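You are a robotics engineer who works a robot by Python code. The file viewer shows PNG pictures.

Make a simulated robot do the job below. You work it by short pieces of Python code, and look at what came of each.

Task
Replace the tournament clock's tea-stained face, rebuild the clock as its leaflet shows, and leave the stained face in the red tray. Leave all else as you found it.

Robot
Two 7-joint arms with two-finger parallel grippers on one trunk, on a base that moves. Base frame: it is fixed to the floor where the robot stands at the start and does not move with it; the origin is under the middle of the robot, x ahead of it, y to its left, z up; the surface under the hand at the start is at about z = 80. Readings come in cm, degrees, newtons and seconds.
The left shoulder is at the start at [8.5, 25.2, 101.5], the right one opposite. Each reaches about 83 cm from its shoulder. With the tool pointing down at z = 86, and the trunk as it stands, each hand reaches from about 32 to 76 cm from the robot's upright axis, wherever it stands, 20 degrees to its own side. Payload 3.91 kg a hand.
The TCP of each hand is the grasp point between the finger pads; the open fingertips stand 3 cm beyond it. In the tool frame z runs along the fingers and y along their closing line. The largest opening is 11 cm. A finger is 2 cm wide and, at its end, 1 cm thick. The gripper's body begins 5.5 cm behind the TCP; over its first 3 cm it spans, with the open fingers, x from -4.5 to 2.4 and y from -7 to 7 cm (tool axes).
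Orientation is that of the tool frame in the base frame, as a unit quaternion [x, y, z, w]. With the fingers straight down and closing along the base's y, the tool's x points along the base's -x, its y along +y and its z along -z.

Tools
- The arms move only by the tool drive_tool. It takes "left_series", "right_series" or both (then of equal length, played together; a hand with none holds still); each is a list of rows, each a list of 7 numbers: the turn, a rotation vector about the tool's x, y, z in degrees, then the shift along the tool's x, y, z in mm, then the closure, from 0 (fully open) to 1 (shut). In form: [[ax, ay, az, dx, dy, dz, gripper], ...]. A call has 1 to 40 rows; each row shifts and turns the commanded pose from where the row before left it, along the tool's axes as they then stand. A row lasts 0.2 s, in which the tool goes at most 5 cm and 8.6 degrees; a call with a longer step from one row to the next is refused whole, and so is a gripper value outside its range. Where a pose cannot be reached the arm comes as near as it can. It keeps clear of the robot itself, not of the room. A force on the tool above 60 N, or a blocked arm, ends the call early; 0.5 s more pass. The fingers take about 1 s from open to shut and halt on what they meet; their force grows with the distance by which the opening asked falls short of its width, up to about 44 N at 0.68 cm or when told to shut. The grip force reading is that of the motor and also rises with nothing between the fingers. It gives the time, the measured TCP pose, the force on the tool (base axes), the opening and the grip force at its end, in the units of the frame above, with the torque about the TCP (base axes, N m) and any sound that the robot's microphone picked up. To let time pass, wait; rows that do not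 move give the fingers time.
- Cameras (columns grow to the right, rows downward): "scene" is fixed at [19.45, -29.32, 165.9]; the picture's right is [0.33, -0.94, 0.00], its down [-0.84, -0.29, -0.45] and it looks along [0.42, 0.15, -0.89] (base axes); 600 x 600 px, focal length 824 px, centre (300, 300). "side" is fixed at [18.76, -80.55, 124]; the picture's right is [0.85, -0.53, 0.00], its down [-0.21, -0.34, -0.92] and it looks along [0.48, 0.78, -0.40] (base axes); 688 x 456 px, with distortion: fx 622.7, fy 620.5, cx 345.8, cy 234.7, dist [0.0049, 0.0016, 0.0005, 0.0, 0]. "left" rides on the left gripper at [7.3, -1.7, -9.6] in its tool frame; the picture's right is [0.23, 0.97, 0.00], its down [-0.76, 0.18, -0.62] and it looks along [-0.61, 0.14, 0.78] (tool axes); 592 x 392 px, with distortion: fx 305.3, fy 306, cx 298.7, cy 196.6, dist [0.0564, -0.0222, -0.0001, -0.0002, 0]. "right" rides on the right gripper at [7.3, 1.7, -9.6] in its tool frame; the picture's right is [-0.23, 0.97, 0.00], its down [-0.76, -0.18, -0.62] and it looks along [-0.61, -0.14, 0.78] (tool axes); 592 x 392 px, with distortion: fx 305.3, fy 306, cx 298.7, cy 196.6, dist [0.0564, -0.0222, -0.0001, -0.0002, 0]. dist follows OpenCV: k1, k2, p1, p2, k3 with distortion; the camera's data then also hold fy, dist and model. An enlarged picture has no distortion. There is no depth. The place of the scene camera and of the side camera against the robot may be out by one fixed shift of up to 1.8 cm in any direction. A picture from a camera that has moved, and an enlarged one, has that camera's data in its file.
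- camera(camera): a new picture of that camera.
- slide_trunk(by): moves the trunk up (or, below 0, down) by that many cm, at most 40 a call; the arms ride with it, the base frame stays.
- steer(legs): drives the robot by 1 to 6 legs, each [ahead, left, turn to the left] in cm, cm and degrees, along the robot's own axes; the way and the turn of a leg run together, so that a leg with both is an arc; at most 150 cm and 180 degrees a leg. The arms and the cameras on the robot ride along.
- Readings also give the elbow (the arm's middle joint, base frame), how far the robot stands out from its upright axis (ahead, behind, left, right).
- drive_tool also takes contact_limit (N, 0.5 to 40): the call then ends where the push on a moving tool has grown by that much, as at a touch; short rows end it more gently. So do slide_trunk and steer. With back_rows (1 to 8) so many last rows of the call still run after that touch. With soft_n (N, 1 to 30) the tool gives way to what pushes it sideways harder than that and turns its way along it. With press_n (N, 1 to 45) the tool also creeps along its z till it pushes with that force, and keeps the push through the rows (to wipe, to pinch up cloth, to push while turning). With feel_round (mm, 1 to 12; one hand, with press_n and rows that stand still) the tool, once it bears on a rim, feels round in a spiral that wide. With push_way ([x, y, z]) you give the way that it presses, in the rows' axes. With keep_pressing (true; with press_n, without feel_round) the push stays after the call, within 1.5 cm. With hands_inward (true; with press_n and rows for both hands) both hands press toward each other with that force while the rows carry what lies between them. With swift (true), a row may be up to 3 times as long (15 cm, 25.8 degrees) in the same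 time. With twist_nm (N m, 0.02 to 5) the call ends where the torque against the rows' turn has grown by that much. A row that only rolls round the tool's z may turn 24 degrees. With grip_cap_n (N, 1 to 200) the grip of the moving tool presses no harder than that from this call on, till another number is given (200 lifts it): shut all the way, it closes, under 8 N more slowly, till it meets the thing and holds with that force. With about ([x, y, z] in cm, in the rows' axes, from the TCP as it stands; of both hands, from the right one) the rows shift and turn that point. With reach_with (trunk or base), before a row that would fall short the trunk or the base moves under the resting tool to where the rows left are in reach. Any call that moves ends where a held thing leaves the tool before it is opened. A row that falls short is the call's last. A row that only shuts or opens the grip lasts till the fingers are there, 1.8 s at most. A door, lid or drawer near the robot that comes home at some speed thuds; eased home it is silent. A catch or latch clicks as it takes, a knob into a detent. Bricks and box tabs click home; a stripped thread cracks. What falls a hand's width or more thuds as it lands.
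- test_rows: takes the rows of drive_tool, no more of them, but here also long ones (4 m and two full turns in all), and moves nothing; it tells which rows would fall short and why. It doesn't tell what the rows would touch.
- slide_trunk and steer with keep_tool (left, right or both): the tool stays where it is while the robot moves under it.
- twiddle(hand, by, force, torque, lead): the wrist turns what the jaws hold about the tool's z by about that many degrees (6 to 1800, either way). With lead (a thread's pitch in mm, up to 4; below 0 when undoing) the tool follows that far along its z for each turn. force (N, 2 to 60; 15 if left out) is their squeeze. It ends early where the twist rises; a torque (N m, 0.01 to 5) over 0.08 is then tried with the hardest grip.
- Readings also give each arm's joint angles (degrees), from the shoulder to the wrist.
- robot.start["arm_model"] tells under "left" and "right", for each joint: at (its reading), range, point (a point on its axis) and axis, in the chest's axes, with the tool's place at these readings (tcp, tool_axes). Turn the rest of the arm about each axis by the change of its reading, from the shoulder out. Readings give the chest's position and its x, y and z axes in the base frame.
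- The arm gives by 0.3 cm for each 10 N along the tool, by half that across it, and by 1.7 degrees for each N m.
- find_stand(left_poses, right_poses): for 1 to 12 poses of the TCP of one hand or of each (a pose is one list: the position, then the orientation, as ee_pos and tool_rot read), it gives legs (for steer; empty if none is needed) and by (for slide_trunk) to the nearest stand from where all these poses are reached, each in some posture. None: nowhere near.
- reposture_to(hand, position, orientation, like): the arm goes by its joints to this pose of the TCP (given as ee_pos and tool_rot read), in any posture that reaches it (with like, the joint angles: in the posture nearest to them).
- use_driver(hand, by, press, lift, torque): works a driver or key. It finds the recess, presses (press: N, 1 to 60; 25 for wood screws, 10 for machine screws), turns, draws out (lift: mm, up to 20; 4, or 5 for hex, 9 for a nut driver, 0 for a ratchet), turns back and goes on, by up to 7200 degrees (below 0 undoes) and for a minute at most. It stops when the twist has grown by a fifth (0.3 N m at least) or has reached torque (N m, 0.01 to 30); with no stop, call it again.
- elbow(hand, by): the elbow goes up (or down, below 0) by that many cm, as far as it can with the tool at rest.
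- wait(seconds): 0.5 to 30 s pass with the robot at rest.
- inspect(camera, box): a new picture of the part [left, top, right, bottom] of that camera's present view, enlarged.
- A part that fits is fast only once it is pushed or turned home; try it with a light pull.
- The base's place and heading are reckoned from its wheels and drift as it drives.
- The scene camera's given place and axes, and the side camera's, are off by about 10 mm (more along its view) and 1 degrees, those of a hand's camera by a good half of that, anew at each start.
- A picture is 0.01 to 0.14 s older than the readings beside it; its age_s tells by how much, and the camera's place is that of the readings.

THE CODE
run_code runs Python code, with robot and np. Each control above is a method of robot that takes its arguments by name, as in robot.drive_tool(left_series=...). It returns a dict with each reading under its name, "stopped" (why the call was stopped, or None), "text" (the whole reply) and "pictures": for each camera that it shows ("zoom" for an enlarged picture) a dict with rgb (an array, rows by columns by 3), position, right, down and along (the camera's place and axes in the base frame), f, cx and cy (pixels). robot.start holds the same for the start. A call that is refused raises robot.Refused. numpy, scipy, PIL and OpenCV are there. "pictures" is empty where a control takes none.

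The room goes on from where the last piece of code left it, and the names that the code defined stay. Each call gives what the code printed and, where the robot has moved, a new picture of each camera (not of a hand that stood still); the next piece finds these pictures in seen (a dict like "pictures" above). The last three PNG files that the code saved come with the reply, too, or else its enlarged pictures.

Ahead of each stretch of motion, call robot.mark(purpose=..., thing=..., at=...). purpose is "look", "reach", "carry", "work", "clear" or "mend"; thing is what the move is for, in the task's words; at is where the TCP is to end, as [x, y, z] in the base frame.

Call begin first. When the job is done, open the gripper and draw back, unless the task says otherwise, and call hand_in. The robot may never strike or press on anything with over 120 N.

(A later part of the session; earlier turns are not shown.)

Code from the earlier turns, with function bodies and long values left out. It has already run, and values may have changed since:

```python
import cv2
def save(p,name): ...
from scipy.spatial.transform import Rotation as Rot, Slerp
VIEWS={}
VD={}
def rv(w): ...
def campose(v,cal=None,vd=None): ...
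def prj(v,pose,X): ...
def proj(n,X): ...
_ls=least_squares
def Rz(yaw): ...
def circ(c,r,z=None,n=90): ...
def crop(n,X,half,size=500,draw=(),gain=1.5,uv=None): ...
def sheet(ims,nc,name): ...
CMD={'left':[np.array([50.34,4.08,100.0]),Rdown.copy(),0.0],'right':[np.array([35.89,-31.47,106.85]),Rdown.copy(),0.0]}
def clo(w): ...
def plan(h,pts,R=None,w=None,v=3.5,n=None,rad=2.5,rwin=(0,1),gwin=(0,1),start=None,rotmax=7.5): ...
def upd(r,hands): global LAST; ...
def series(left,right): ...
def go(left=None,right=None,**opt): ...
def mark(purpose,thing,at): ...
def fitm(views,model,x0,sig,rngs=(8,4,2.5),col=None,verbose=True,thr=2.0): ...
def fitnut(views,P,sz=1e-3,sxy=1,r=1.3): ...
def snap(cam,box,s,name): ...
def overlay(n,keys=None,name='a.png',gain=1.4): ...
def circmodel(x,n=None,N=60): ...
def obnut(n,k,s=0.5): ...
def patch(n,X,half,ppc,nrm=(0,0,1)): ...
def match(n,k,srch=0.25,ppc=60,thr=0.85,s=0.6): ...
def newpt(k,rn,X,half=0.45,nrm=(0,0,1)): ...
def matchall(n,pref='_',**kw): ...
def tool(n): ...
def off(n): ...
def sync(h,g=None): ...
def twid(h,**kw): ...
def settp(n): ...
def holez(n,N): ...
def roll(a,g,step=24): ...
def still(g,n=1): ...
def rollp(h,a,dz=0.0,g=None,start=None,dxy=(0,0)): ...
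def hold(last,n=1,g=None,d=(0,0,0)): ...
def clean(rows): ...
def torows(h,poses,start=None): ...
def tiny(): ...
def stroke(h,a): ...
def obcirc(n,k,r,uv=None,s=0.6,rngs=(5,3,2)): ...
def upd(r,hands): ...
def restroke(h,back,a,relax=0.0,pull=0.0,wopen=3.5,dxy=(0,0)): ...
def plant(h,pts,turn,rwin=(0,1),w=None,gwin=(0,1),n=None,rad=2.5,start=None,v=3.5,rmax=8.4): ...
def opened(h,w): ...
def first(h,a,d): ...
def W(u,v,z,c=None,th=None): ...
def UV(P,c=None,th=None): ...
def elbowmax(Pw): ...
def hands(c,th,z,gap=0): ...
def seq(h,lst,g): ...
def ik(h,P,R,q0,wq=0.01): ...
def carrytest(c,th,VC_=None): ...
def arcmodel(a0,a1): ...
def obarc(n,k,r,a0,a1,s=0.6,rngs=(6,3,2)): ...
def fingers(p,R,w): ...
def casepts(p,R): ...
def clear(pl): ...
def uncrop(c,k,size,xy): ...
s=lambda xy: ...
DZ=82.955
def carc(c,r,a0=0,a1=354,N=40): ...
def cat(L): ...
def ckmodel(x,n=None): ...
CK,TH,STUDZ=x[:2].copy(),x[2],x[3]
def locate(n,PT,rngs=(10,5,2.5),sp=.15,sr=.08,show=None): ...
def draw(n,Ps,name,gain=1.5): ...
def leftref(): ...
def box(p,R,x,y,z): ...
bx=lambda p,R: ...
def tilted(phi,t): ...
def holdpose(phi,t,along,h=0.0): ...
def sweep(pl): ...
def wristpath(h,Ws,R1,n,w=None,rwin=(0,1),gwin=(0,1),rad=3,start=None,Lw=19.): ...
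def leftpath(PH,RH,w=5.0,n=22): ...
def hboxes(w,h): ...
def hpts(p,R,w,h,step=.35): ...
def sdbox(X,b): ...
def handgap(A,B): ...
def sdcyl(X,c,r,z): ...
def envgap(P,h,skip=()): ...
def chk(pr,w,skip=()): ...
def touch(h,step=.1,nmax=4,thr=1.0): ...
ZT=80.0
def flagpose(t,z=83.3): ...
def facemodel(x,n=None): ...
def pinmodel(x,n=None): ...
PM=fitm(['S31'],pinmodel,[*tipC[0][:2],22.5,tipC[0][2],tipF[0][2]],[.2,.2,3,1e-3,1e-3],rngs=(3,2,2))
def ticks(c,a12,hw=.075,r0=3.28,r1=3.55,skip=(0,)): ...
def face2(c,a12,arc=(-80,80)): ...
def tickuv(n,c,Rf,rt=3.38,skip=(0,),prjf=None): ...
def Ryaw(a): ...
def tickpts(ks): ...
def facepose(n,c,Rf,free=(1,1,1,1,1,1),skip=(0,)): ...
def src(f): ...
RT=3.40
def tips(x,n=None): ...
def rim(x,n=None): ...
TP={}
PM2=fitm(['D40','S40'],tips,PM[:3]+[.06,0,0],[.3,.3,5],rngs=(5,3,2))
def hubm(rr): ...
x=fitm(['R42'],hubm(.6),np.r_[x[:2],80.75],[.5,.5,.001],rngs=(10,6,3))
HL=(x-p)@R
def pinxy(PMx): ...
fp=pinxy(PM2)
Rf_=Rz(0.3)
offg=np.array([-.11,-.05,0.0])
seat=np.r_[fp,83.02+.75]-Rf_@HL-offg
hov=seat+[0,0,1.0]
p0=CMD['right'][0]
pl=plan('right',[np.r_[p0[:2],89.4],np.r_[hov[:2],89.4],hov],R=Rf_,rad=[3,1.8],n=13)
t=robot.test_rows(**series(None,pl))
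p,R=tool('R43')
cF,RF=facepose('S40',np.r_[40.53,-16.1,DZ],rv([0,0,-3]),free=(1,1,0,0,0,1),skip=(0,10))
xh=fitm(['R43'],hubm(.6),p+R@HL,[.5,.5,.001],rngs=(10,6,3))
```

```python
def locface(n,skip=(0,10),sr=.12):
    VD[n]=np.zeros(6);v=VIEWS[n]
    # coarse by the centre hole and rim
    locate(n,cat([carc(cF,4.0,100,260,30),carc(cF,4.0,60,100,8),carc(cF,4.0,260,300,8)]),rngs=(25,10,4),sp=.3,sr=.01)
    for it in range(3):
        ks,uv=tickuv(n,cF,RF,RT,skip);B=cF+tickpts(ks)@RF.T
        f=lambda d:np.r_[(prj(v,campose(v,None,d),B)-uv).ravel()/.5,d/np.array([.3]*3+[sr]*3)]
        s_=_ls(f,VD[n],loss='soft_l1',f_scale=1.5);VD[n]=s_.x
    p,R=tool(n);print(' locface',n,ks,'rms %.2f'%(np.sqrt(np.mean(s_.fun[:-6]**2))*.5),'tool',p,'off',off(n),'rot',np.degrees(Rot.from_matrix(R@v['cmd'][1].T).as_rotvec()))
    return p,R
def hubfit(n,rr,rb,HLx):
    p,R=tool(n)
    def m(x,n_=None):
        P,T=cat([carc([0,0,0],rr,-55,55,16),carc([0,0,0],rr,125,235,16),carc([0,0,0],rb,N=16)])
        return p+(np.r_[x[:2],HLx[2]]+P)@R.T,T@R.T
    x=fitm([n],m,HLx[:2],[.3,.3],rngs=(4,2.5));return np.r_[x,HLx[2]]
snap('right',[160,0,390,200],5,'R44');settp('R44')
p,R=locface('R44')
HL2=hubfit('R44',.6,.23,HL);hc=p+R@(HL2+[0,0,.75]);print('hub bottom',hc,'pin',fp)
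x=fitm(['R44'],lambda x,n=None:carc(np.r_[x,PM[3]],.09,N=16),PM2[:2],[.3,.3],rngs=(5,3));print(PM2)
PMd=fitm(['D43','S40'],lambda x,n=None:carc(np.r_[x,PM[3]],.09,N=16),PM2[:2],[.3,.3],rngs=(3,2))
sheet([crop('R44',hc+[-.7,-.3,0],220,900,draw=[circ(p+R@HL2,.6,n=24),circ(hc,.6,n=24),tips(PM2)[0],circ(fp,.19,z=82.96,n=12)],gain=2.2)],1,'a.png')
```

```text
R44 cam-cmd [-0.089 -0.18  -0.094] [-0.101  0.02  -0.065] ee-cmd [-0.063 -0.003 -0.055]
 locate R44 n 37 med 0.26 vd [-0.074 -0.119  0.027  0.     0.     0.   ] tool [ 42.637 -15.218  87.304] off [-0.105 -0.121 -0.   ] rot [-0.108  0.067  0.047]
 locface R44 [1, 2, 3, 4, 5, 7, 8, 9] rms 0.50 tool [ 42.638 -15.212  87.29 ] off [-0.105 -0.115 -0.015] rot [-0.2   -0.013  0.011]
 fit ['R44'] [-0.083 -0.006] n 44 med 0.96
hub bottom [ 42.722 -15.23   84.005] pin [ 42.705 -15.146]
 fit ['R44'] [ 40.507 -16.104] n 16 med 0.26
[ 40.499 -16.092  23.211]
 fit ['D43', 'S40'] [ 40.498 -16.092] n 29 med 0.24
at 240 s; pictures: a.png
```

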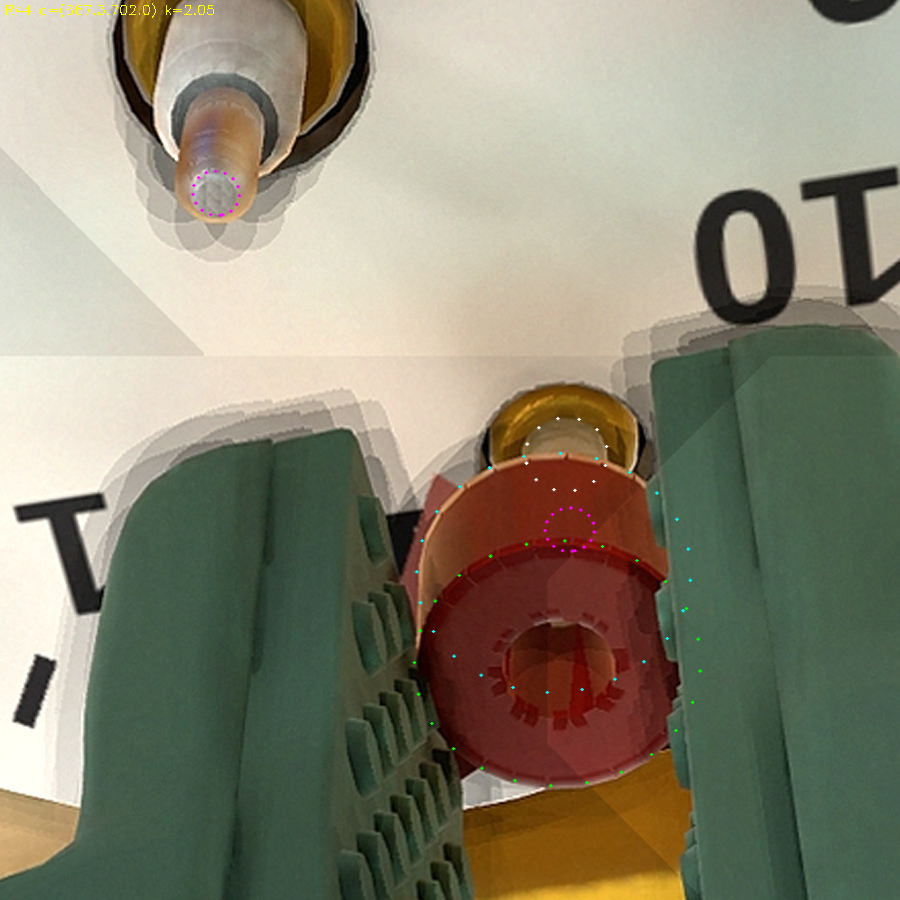

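```python
def topview(n,c,R_=np.eye(3),half=.9,size=600,gain=2.2):
    g=np.linspace(half,-half,size);X=c+(g[:,None,None]*np.array([1,0,0])+g[None,:,None]*np.array([0,1,0]))@R_.T
    q=(proj(n,X)-.5).astype(np.float32);im=cv2.remap(VIEWS[n]['rgb'],q[...,0],q[...,1],cv2.INTER_CUBIC)
    return np.clip(im*gain,0,255).astype(np.uint8)
x40=fitm(['R40'],hubm(.6),[49.29,-27.865,80.75],[.5,.5,.001],rngs=(4,2.5))
ims=[topview('R40',x40),topview('R44',p+R@HL2,gain=3),topview('R40',x40-[0,0,.59]),topview('R44',p+R@HL2-[0,0,.59],gain=3)]
for im in ims: cv2.drawMarker(im,(300,300),(0,255,0),0,20,1)
sheet(ims,2,'a.png')
```

```text
fit ['R40'] [ 49.289 -27.863  80.75 ] n 30 med 0.33
at 240 s; pictures: a.png
```

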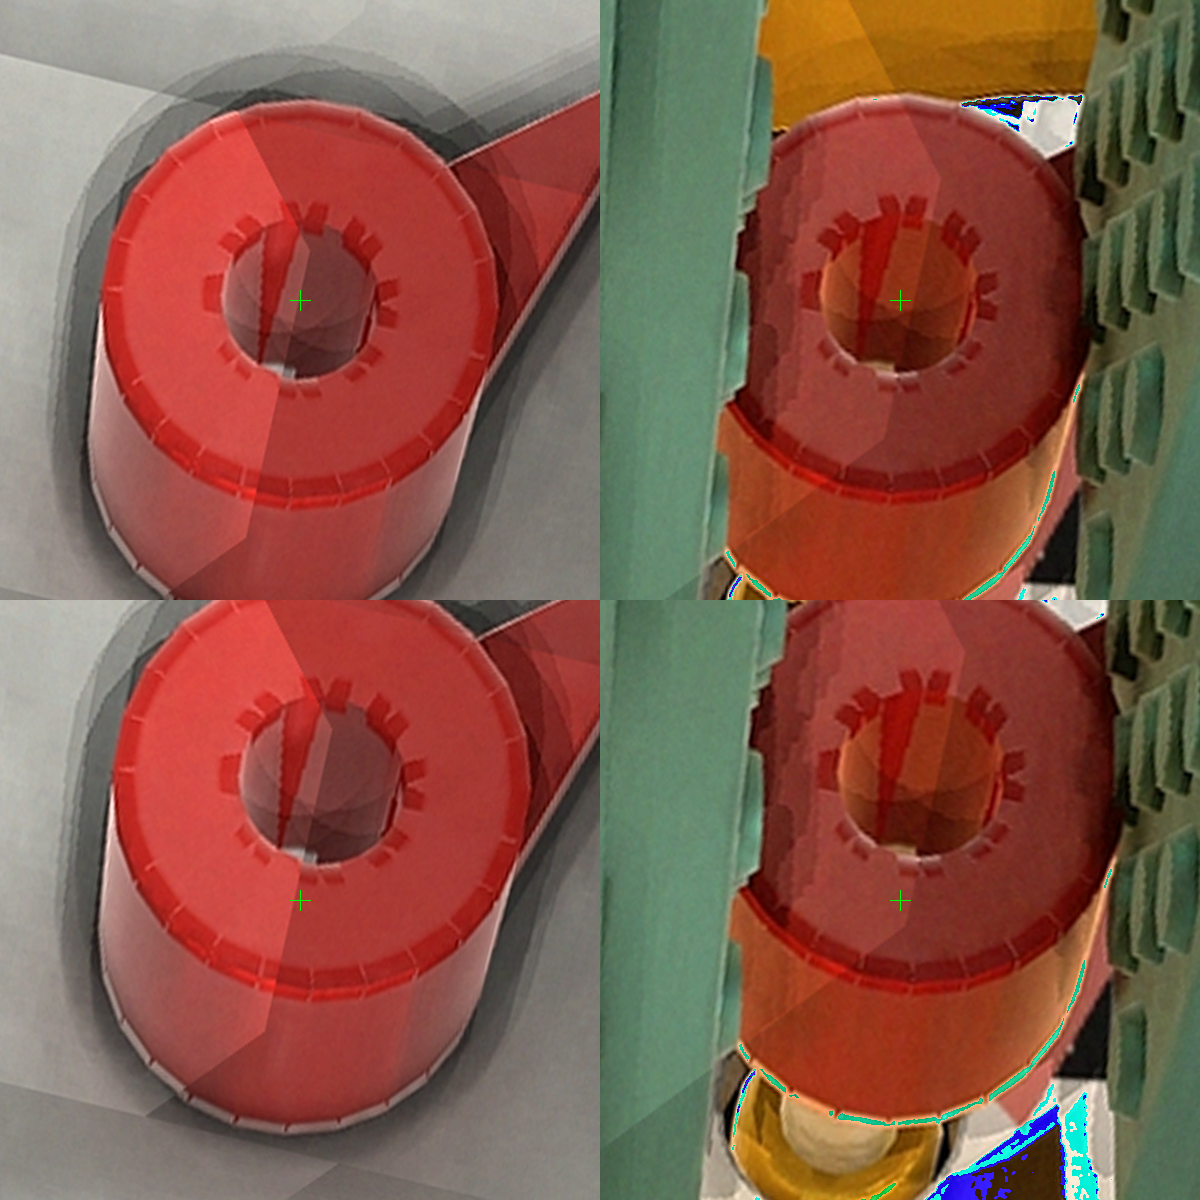

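```python
p0=CMD['right'][0].copy();R1=Rz(0.3-2.5)
mark('work','red flag',p0+[0,.08,-1.0])
pl=plan('right',[p0+[0,.08,-.15],p0+[0,.08,-1.0]],R=R1,rwin=(0,.25),n=9,rad=.15)
r=go(right=pl+hold(pl[-1],3),contact_limit=3.5)
snap('right',[160,0,390,200],5,'R45');settp('R45')
p,R=locface('R45')
HL3=hubfit('R45',.6,.23,HL);hc=p+R@(HL3+[0,0,.75]);print('hub bottom',hc,'pin',fp)
sheet([crop('R45',hc+[-.7,-.3,0],220,900,draw=[circ(p+R@HL3,.6,n=24),circ(hc,.6,n=24),tips(PM2)[0]],gain=2.2)],1,'a.png')
```

```text
t 242.7 stopped: None
  | right joints allow a turn about the tool's z of: [270.0, -70.0]
  | heard: snap
  right pos [ 42.68 -15.08  86.38] d [-0.06 -0.06  0.08] yaw -2.2 drot [0.   0.11 0.02] F [-1.4, -0.5, 0.1] T [-0.03, 0.03, -0.01] w 1.09 gf 20.5 elbow [34.43, -44.58, 109.82] q [-35.2, 139.8, 75.0, 123.1, -78.2, 80.4, -98.1]
  out [68.7, 31.9, 35.6, 51.5] chest [6.98, 0.07, 102.63] base [0.06, -0.07, 0.1]
  mean right [-0.52, 0.03, -0.1]
R45 cam-cmd [-0.076 -0.221  0.063] [-0.145  0.06   0.198] ee-cmd [-0.063 -0.063  0.075]
 locate R45 n 40 med 0.28 vd [-0.135 -0.1    0.047  0.     0.     0.   ] tool [ 42.577 -15.149  86.39 ] off [-0.166 -0.131  0.085] rot [-0.071  0.087  0.111]
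 locface R45 [2, 3, 4, 5, 6, 7, 8, 9] rms 0.57 tool [ 42.581 -15.131  86.36 ] off [-0.162 -0.113  0.055] rot [-0.227  0.08   0.388]
 fit ['R45'] [-0.077 -0.001] n 46 med 0.50
hub bottom [ 42.654 -15.147  83.075] pin [ 42.705 -15.146]
at 243 s; pictures: scene, right, side, a.png
```

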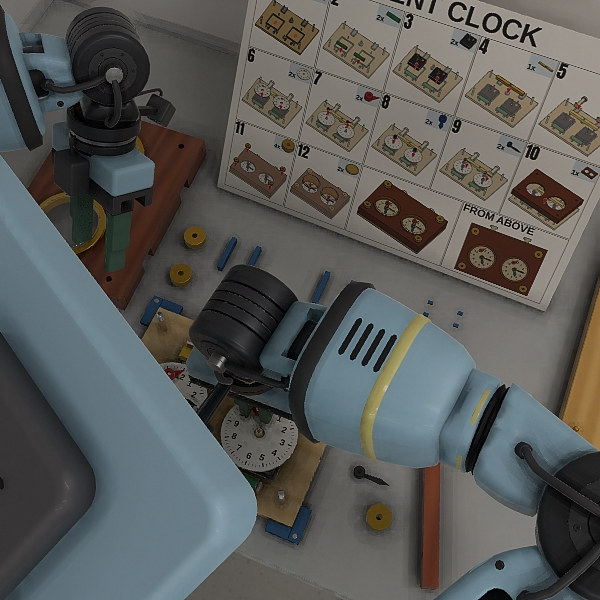

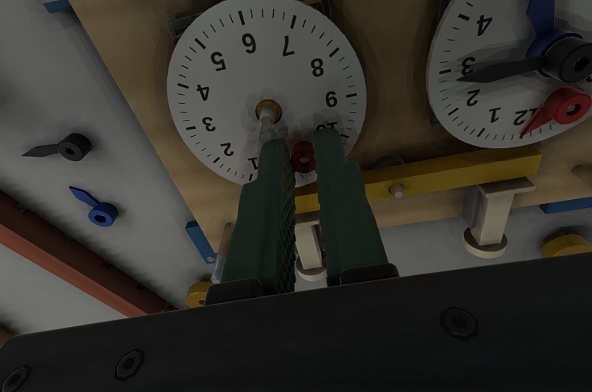

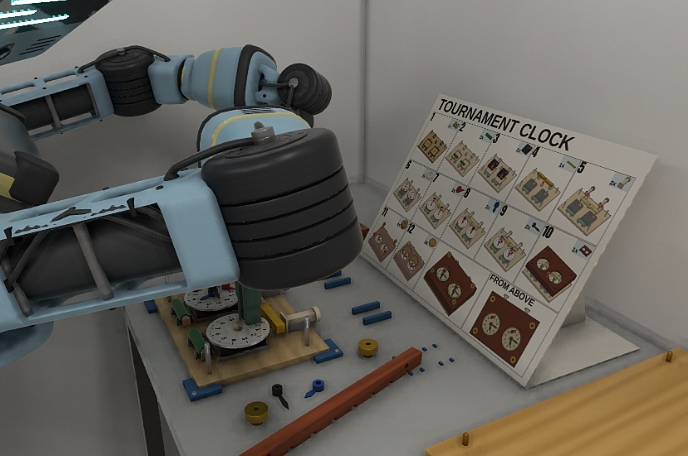

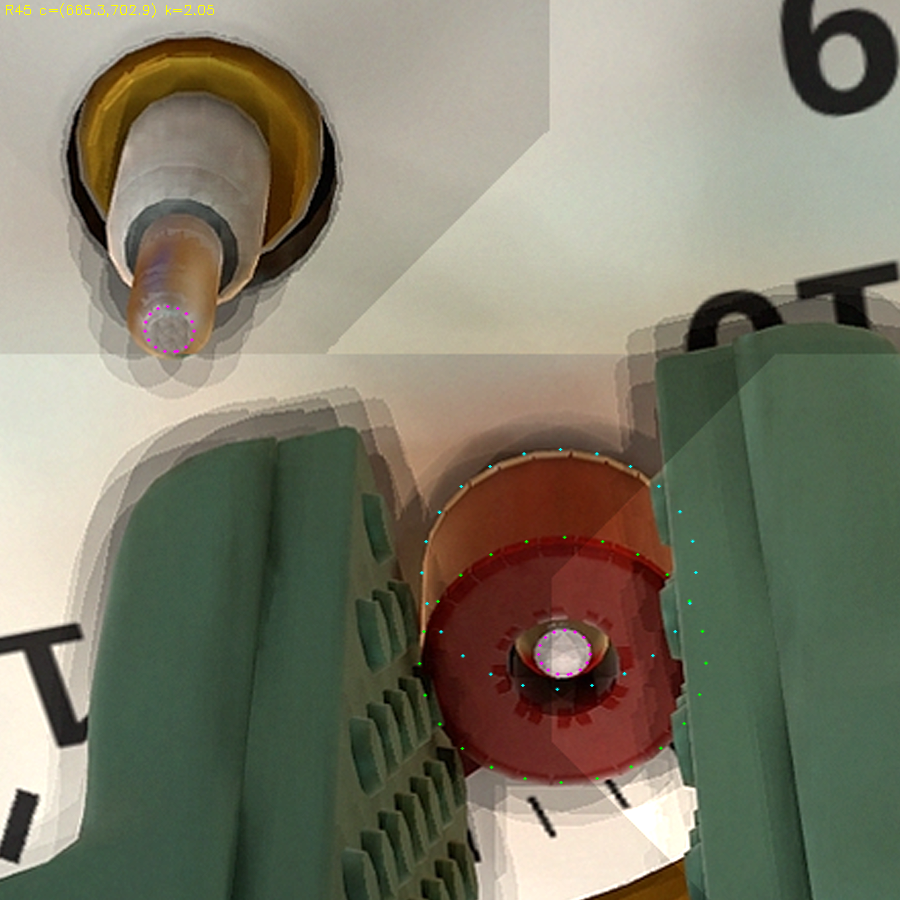

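```python
p0=CMD['right'][0].copy();base=list(CMD['right'])
r=go(right=hold(base,1,d=(0,0,-.1))+hold(base,3,d=(0,0,-.2)))
snap('right',[260,110,350,200],6,'R46');settp('R46')
r=go(right=hold(base,1,d=(0,0,0))+hold(base,3,d=(0,0,.15)))
snap('right',[160,0,390,200],5,'R47');settp('R47')
snap('side',[170,290,300,380],6,'D47')
cD,RD=facepose('D47',cF.copy(),RF,free=(1,0,1,1,1,1),skip=(0,10))
def tcrop(n,loc,hf=110,size=600,gain=2.2):
    p,R=tool(n);return crop(n,p+R@loc,hf*VIEWS[n]['f']/VIEWS['R45']['f'],size,gain=gain)
sheet([tcrop(n,HL) for n in('R45','R46','R47')],3,'a.png')
```

```text
t 243.6 stopped: None
  | right joints allow a turn about the tool's z of: [270.0, -70.0]
  right pos [ 42.68 -15.07  86.37] d [-0.06 -0.05  0.27] yaw -2.2 drot [-0.   -0.    0.02] F [-0.8, -0.5, 4.4] T [-0.04, 0.04, -0.04] w 1.09 gf 20.9 elbow [34.43, -44.58, 109.82] q [-35.2, 139.8, 74.9, 123.1, -78.3, 80.3, -98.0]
  out [68.7, 31.9, 35.6, 51.5] chest [6.96, 0.07, 102.64] base [0.06, -0.07, 0.1]
  mean right [-0.21, -0.34, 4.71]
R46 cam-cmd [-0.082 -0.211  0.243] [-0.132 -0.028  0.18 ] ee-cmd [-0.063 -0.053  0.265]
t 244.5 stopped: None
  | right joints allow a turn about the tool's z of: [270.0, -70.0]
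  right pos [ 42.68 -14.97  86.57] d [-0.06  0.05  0.12] yaw -2.2 drot [0.   0.11 0.02] F [0.0, -0.3, -0.6] T [0.01, 0.02, 0.0] w 1.09 gf 21.4 elbow [34.38, -44.25, 110.07] q [-35.0, 139.8, 74.9, 123.1, -78.1, 80.3, -98.1]
  out [68.7, 31.9, 35.6, 51.5] chest [6.98, 0.07, 102.63] base [0.06, -0.07, 0.1]
  mean right [-0.21, -0.4, -0.9]
R47 cam-cmd [-0.081  0.021 -0.053] [-0.116  0.019  0.172] ee-cmd [-0.063  0.047  0.115]
 face D47 9 rms 0.28 [ 40.531 -16.1    83.029] tilt [-0.235 -0.166] a12 -3.36
at 245 s; pictures: scene, side, a.png
```

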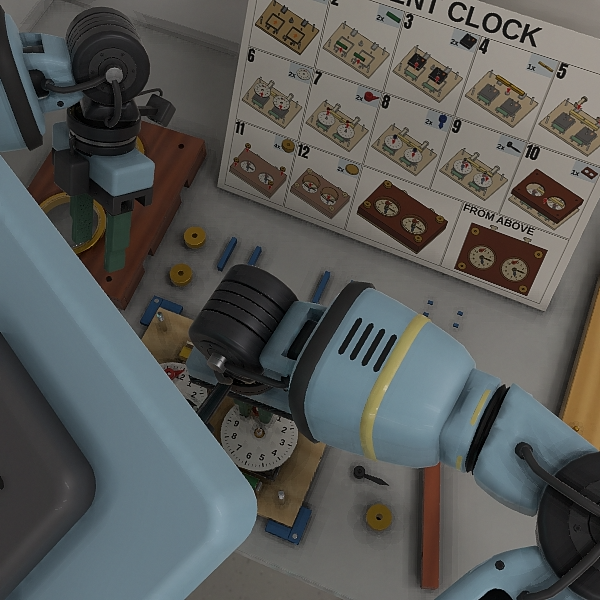

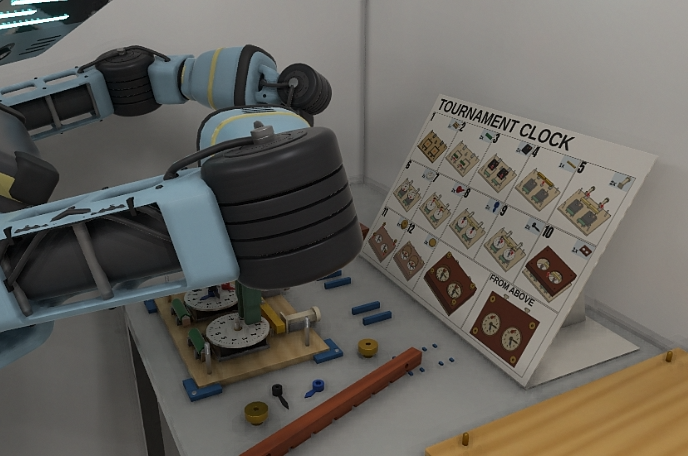

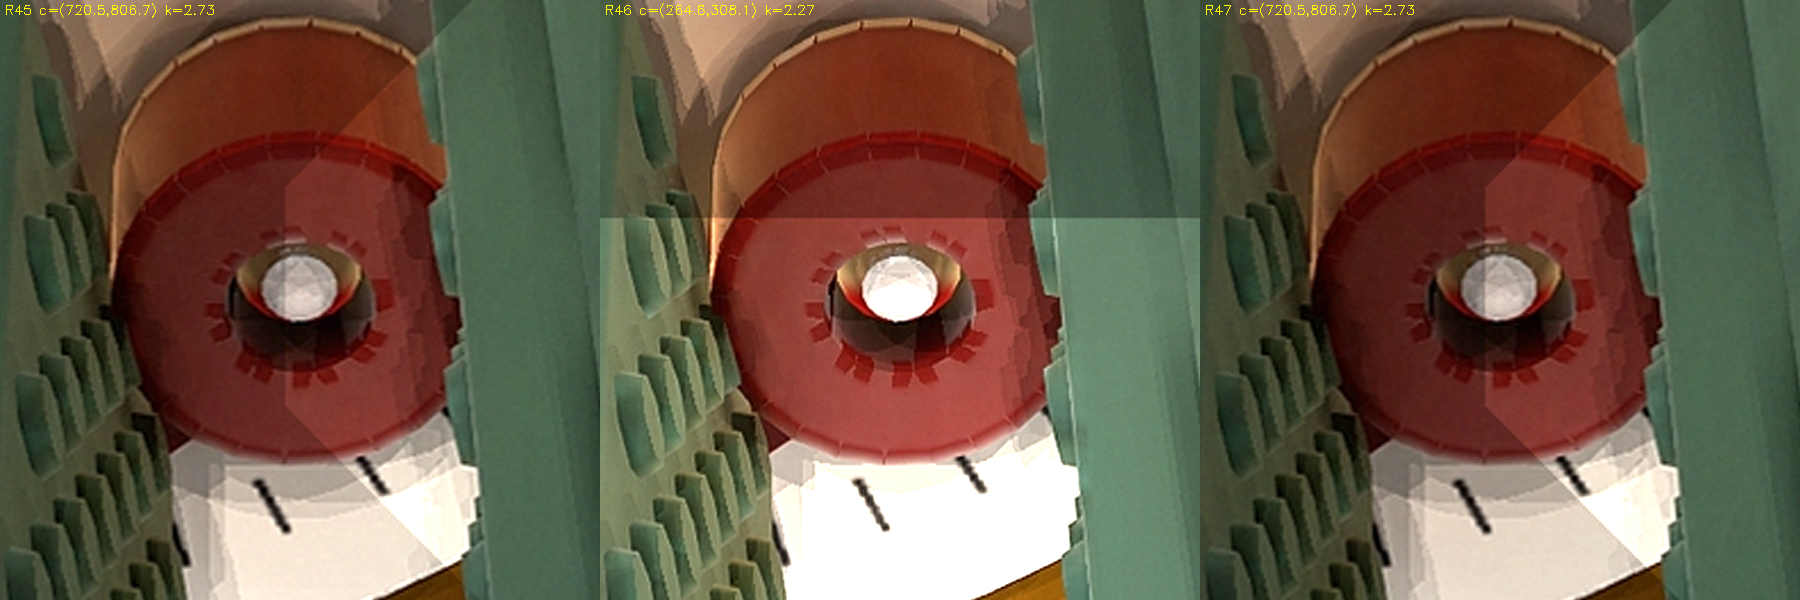

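```python
r=go(right=hold(base,2,d=(0,0,-.03)))
mark('clear','red flag',CMD['right'][0])
r=go(right=opened('right',1.9),grip_cap_n=200)
Rh=Rz(20.0)
Ph=np.r_[TP['hour'][:2],ZT+.17+3]-np.array([-.08,-.06,0])
p0=CMD['right'][0]
pl=plan('right',[np.r_[p0[:2],89.3],np.r_[Ph[:2],89.3],Ph],R=Rh,w=2.5,rad=[2,3],rwin=(.15,.75),gwin=(.2,.5),n=13)
for q in pl: print(np.round(q[0],2),round(11*(1-q[2]),1),envgap(q,'right',skip=('face','flagR','fbl','dialR','table')))
t=robot.test_rows(**series(None,pl));print(t['text'])
assert 'every row' in t['text']
snap('right',[160,0,390,200],5,'R48');settp('R48');p,R=locface('R48')
sheet([crop('R48',np.r_[fp,83.5],220,700,gain=2)],1,'a.png')
```

```text
t 245.0 stopped: None
  | right joints allow a turn about the tool's z of: [270.0, -70.0]
  right pos [ 42.61 -15.15  86.33] d [-0.13 -0.13  0.06] yaw -2.2 drot [-0.   -0.    0.02] F [0.1, 1.0, -0.2] T [0.0, 0.0, -0.01] w 1.09 gf 21.0 elbow [34.38, -44.25, 110.07] q [-35.1, 139.8, 74.8, 123.1, -78.2, 80.2, -98.1]
  out [68.7, 31.9, 35.6, 51.5] chest [6.97, 0.07, 102.64] base [0.06, -0.07, 0.1]
t 245.6 stopped: None
  | right joints allow a turn about the tool's z of: [270.0, -70.0]
  right pos [ 42.61 -15.16  86.28] d [-0.13 -0.14  0.01] yaw -2.2 drot [0.   0.11 0.02] F [0.1, -0.2, 0.5] T [0.0, 0.04, 0.0] w 1.92 gf 0.0 elbow [34.38, -44.25, 110.07] q [-35.1, 139.8, 74.8, 123.1, -78.3, 80.2, -98.1]
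  out [68.7, 31.9, 35.6, 51.5] chest [6.98, 0.07, 102.63] base [0.06, -0.07, 0.1]
  mean right [0.06, 0.21, 0.09]
[ 42.74 -15.02  86.63] 1.9 ('hubR', np.float64(0.57))
[ 42.75 -15.03  87.62] 1.9 ('hubR', np.float64(0.57))
[ 42.86 -15.66  88.93] 1.9 ('hubR', np.float64(1.43))
[ 43.21 -17.47  89.3 ] 2.0 ('hubR', np.float64(1.89))
[ 43.62 -19.63  89.3 ] 2.2 ('hubR', np.float64(2.41))
[ 44.06 -21.96  89.3 ] 2.4 ('stud2', np.float64(2.91))
[ 44.51 -24.35  89.3 ] 2.5 ('stud2', np.float64(2.83))
[ 44.95 -26.67  89.19] 2.5 ('stud2', np.float64(3.78))
[ 45.26 -28.31  87.89] 2.5 ('stud2', np.float64(4.89))
[ 45.32 -28.61  86.02] 2.5 ('stud2', np.float64(4.8))
[ 45.32 -28.61  84.51] 2.5 ('stud2', np.float64(4.61))
[ 45.32 -28.61  83.53] 2.5 ('stud2', np.float64(4.19))
[ 45.32 -28.61  83.17] 2.5 ('stud2', np.float64(4.08))
every row is in reach
R48 cam-cmd [-0.046 -0.066 -0.012] [0.015 0.056 0.183] ee-cmd [-0.133 -0.143  0.005]
 locate R48 n 41 med 0.26 vd [-0.103 -0.072  0.063 -0.     0.     0.   ] tool [ 42.573 -15.161  86.34 ] off [-0.169 -0.143  0.065] rot [0.009 0.085 0.103]
 locface R48 [2, 3, 4, 5, 6, 7, 8, 9] rms 0.55 tool [ 42.577 -15.141  86.309] off [-0.165 -0.123  0.035] rot [-0.21   0.069  0.309]
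at 246 s; pictures: scene, right, side, a.png
```

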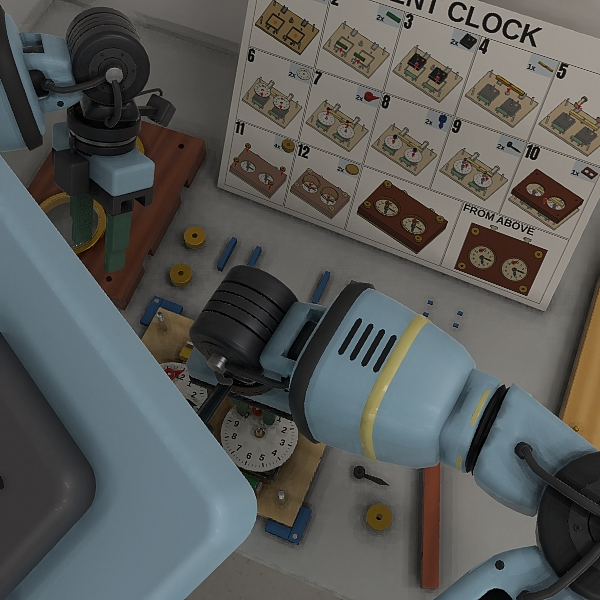

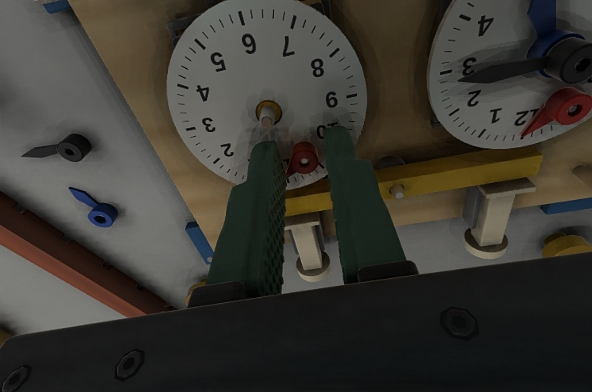

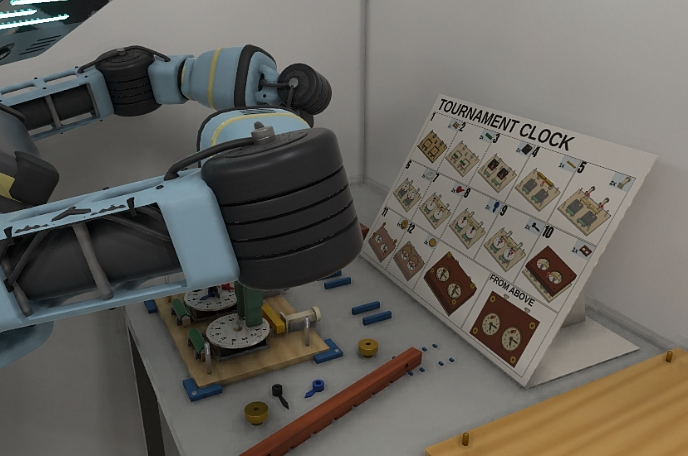

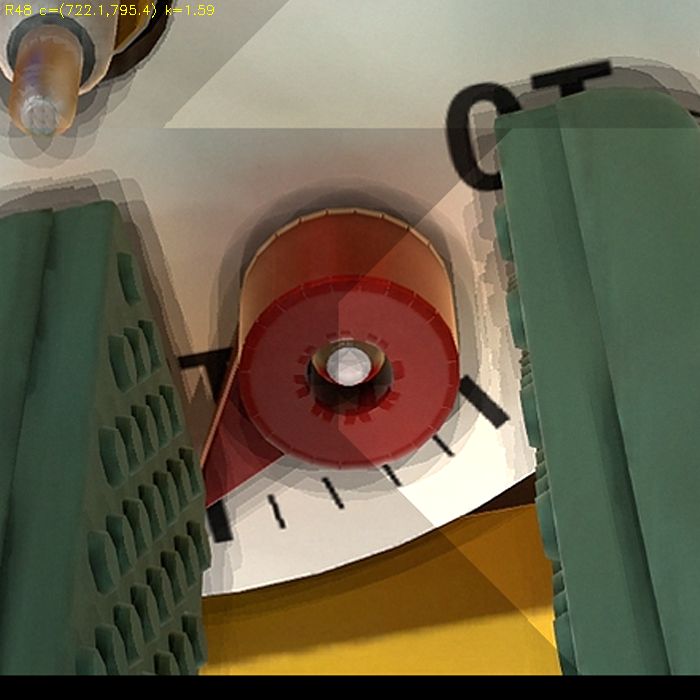

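```python
mark('reach','blue hour hand',Ph)
r=go(right=pl+hold(pl[-1],2))
snap('right',[230,70,380,200],6,'R49');settp('R49')
snap('scene',[200,380,320,500],6,'S49')
p,R=tool('R49')
x=fitm(['R49'],hubm(.7),np.r_[TP['hour'][:2],80.75],[.5,.5,.001],rngs=(20,8,4));print('hub in tool',(x-p)@R)
cF,RF=facepose('S49',cF.copy(),RF,free=(1,1,0,0,0,1),skip=(0,10,11))
PA=fitm(['S49'],lambda x,n=None:carc(np.r_[x,PM[3]],.09,N=16),PM2[:2],[.3,.3],rngs=(5,3,2))
xf=fitm(['S49'],lambda x,n=None:carc(np.r_[x,83.78],.6),fp,[.3,.3],rngs=(5,3,2))
a=np.radians(TH-45.4);tipf=np.r_[xf+1.68*np.array([np.cos(a),np.sin(a)]),83.2]
sheet([crop('R49',x,330,700,draw=[circ(x,.7,n=24),fingers(p,R,2.5)],gain=2),crop('S49',np.r_[PM[:2]+[1.5,.2],83.4],170,700,draw=[tips(PM2)[0],tipf,circ(xf,.6,z=83.78,n=20)],gain=1.5)],2,'a.png')
```

```text
t 248.7 stopped: None
  | right joints allow a turn about the tool's z of: [310.0, -30.0]
  right pos [ 45.23 -28.76  83.17] d [-0.09 -0.15  0.  ] yaw 19.9 drot [-0.21 -0.15 -0.08] F [0.0, -0.3, 0.4] T [0.01, -0.01, -0.02] w 2.53 gf 0.1 elbow [26.81, -52.91, 106.26] q [-38.0, 119.0, 70.8, 120.8, -85.2, 82.3, -141.7]
  out [68.7, 31.9, 35.6, 60.2] chest [6.82, -0.09, 102.62] base [0.06, -0.07, 0.1]
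  mean right [0.0, 0.28, 0.37]
R49 cam-cmd [-0.072 -0.055 -0.126] [-0.2   -0.128 -0.094] ee-cmd [-0.086 -0.149  0.   ]
 fit ['R49'] [ 45.255 -28.663  80.75 ] n 32 med 0.99
hub in tool [0.011 0.038 2.42 ]
 face S49 9 rms 0.29 [ 40.545 -16.074  82.955] tilt [-0. -0.] a12 -3.26
 fit ['S49'] [ 40.508 -16.068] n 16 med 0.12
 fit ['S49'] [ 42.705 -15.139] n 40 med 0.24
at 249 s; pictures: scene, right, side, a.png
```

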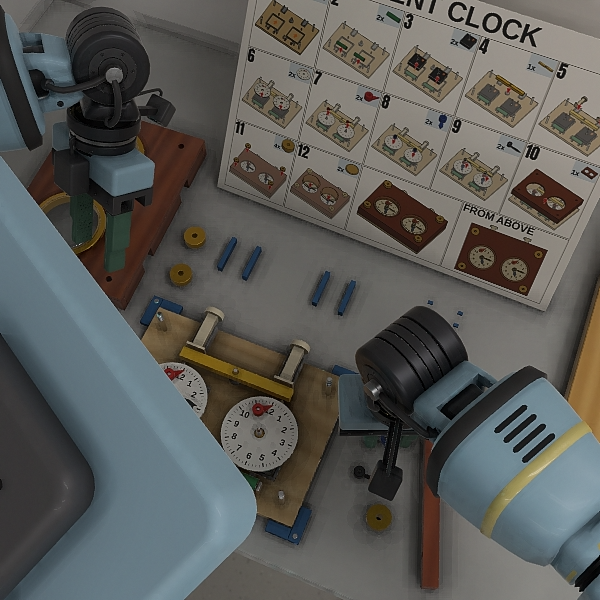

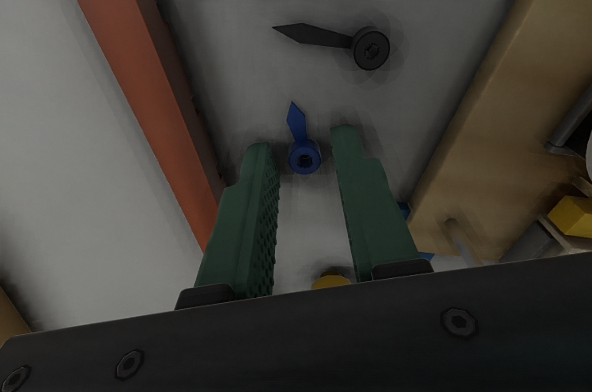

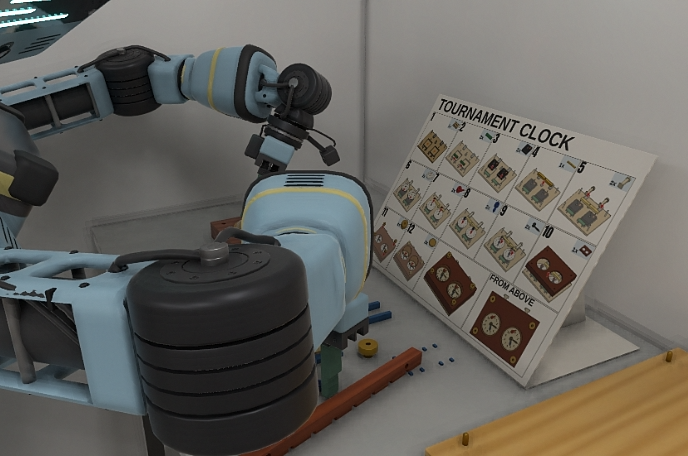

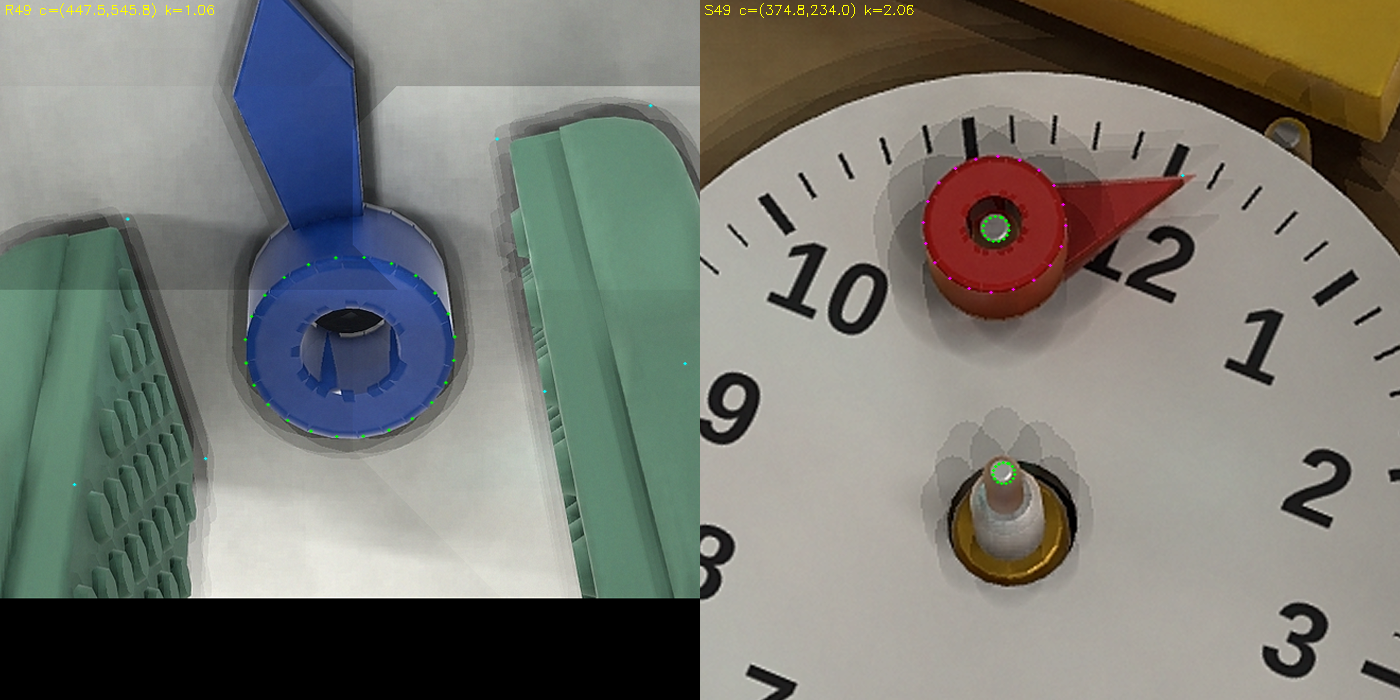

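```python
r=go(right=hold(CMD['right'],1,g=1.0)+hold(CMD['right'],2,g=1.0),grip_cap_n=22)
snap('right',[230,70,380,200],6,'R50');settp('R50')
p,R=tool('R50')
x=fitm(['R50'],hubm(.7),np.r_[x[:2],80.75],[.5,.5,.001],rngs=(10,6,3));HL=(x-p)@R;print('hub in tool',HL)
def tipdir(n,c,zt,a0,L,half=.5):
    size=500;t=np.r_[c[:2]+L*np.array([np.cos(np.radians(a0)),np.sin(np.radians(a0))]),zt]
    im=topview(n,t,half=half,size=size,gain=2.5);cv2.drawMarker(im,(250,250),(0,255,0),0,20,1);return im,t
im,t=tipdir('R50',x,80.16,TH-157.5,2.4)
sheet([crop('R50',x+[-.6,-.2,-.3],330,500,draw=[circ(x,.7,n=24),t],gain=2),im],2,'a.png')
```

```text
t 250.4 stopped: None
  | right joints allow a turn about the tool's z of: [310.0, -30.0]
  right pos [ 45.22 -28.76  83.14] d [-0.1  -0.15 -0.03] yaw 19.9 drot [-0.21 -0.15 -0.08] F [0.1, 0.1, 0.0] T [-0.01, 0.0, -0.02] w 1.21 gf 15.3 elbow [26.81, -52.91, 106.26] q [-38.0, 119.0, 70.8, 120.8, -85.2, 82.3, -141.7]
  out [68.7, 31.9, 35.6, 60.2] chest [6.82, -0.09, 102.62] base [0.06, -0.07, 0.1]
  mean right [-0.01, -0.02, -0.14]
R50 cam-cmd [-0.082 -0.056 -0.157] [-0.2   -0.126 -0.097] ee-cmd [-0.096 -0.149 -0.03 ]
 fit ['R50'] [ 45.282 -28.691  80.75 ] n 29 med 0.95
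hub in tool [-0.008 -0.     2.405]
at 250 s; pictures: scene, right, side, a.png
```

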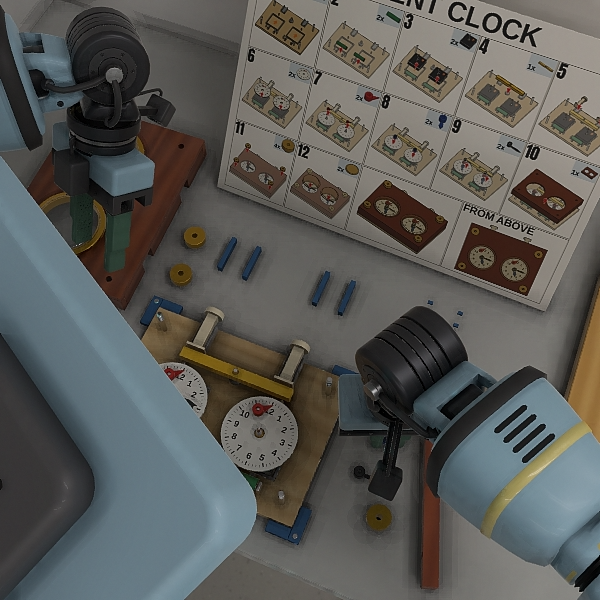

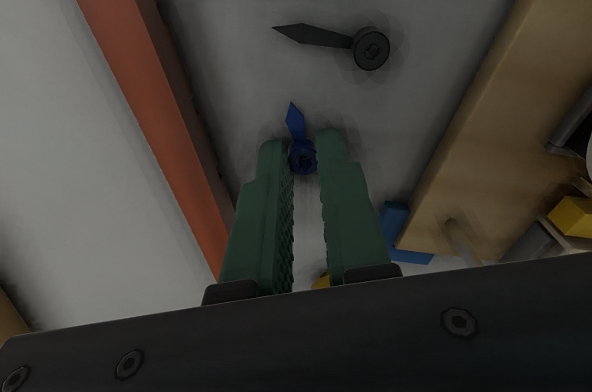

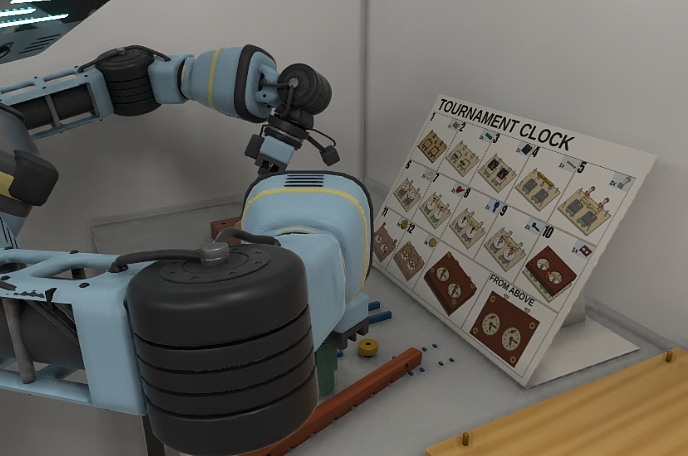

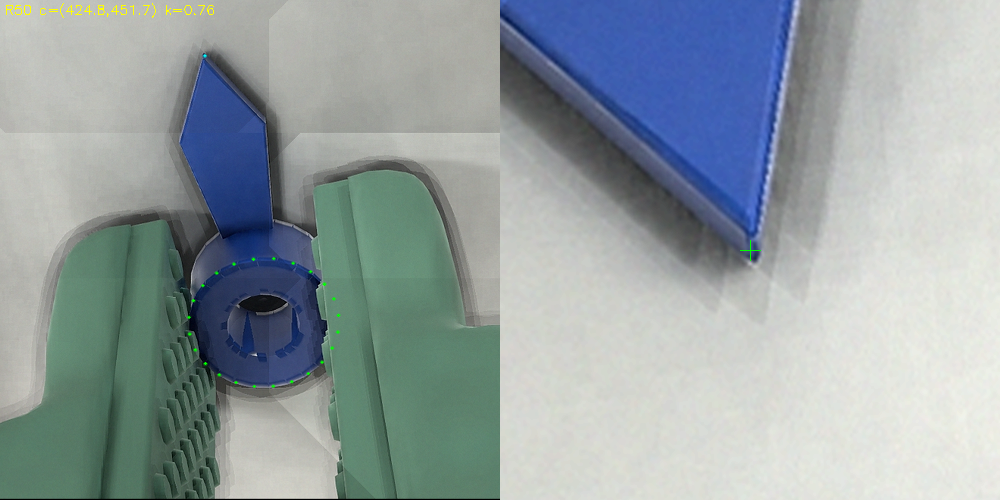

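```python
offg=np.array([-.12,-.11,0.0]);Rh=Rz(19.9)
seat=np.r_[PA,83.02+.75]-Rh@HL-offg;hov=seat+[0,0,1.85]
p0=CMD['right'][0]
pl=plan('right',[np.r_[p0[:2],89.4],np.r_[hov[:2],89.4],hov],R=Rh,rad=[3,1.2],n=13)
for q in pl: print(np.round(q[0],2),envgap((q[0],q[1],clo(1.3)),'right',skip=('face','hubR','table')))
t=robot.test_rows(**series(None,pl));print(t['text'])
assert 'every row' in t['text']
mark('carry','blue hour hand',seat)
r=go(right=pl+hold(pl[-1],2))
snap('right',[200,30,420,240],5,'R51');settp('R51')
snap('side',[170,290,300,380],6,'D51')
p,R=locface('R51',skip=(0,10,11))
HL2=hubfit('R51',.68,.33,HL);hc=p+R@(HL2+[0,0,.75]);print('hub bottom',hc,'pin',PA)
draw('R51',[circ(p+R@HL2,.68,n=24),tips(np.r_[PA,23.2])[0],circ(cF,4)],'a.png',gain=2)
draw('D51',[circ(hc,.68,n=24),tips(np.r_[PA,23.2])[0],fingers(p,R,1.25)],'b.png')
```

```text
[ 45.32 -28.61  83.5 ] ('stud2', np.float64(4.48))
[ 45.32 -28.61  84.41] ('stud2', np.float64(4.98))
[ 45.32 -28.61  85.81] ('stud2', np.float64(5.2))
[ 45.27 -28.48  87.56] ('stud2', np.float64(5.47))
[ 44.83 -27.31  89.09] ('stud2', np.float64(4.72))
[ 44.09 -25.3   89.4 ] ('stud2', np.float64(3.88))
[ 43.3  -23.19  89.4 ] ('stud2', np.float64(3.81))
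[ 42.54 -21.13  89.4 ] ('dialR', np.float64(3.45))
[ 41.83 -19.23  89.4 ] ('flagR', np.float64(3.05))
[ 41.22 -17.57  89.4 ] ('flagR', np.float64(2.66))
[ 40.75 -16.31  89.16] ('flagR', np.float64(2.44))
[ 40.62 -15.97  88.35] ('flagR', np.float64(1.72))
[ 40.62 -15.96  88.03] ('flagR', np.float64(1.43))
every row is in reach
t 253.6 stopped: None
  | right joints allow a turn about the tool's z of: [290.0, -50.0]
  right pos [ 40.66 -16.07  88.12] d [ 0.04 -0.11  0.09] yaw 19.8 drot [-0.27  0.19 -0.09] F [0.2, 0.1, 1.0] T [-0.02, 0.0, -0.02] w 1.2 gf 21.1 elbow [33.25, -45.83, 110.09] q [-34.4, 137.0, 77.7, 127.2, -76.5, 83.0, -118.1]
  out [68.7, 31.9, 35.6, 52.7] chest [6.82, -0.09, 102.63] base [0.06, -0.07, 0.1]
  mean right [0.09, -0.46, -0.19]
R51 cam-cmd [-0.091  0.018 -0.026] [-0.189  0.142 -0.051] ee-cmd [ 0.04  -0.11   0.095]
 locate R51 n 45 med 1.33 vd [-0.117 -0.036  0.019 -0.     0.    -0.   ] tool [ 40.523 -16.051  88.092] off [-0.098 -0.09   0.067] rot [-0.227  0.165 -0.07 ]
 locface R51 [2, 3, 4, 5, 6, 7, 8, 9] rms 0.52 tool [ 40.493 -16.038  88.07 ] off [-0.127 -0.078  0.045] rot [-0.366  0.257 -0.061]
 fit ['R51'] [-0.014 -0.009] n 44 med 0.40
hub bottom [ 40.495 -16.061  84.915] pin [ 40.508 -16.068]
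at 254 s; pictures: scene, right, side, a.png, b.png
```

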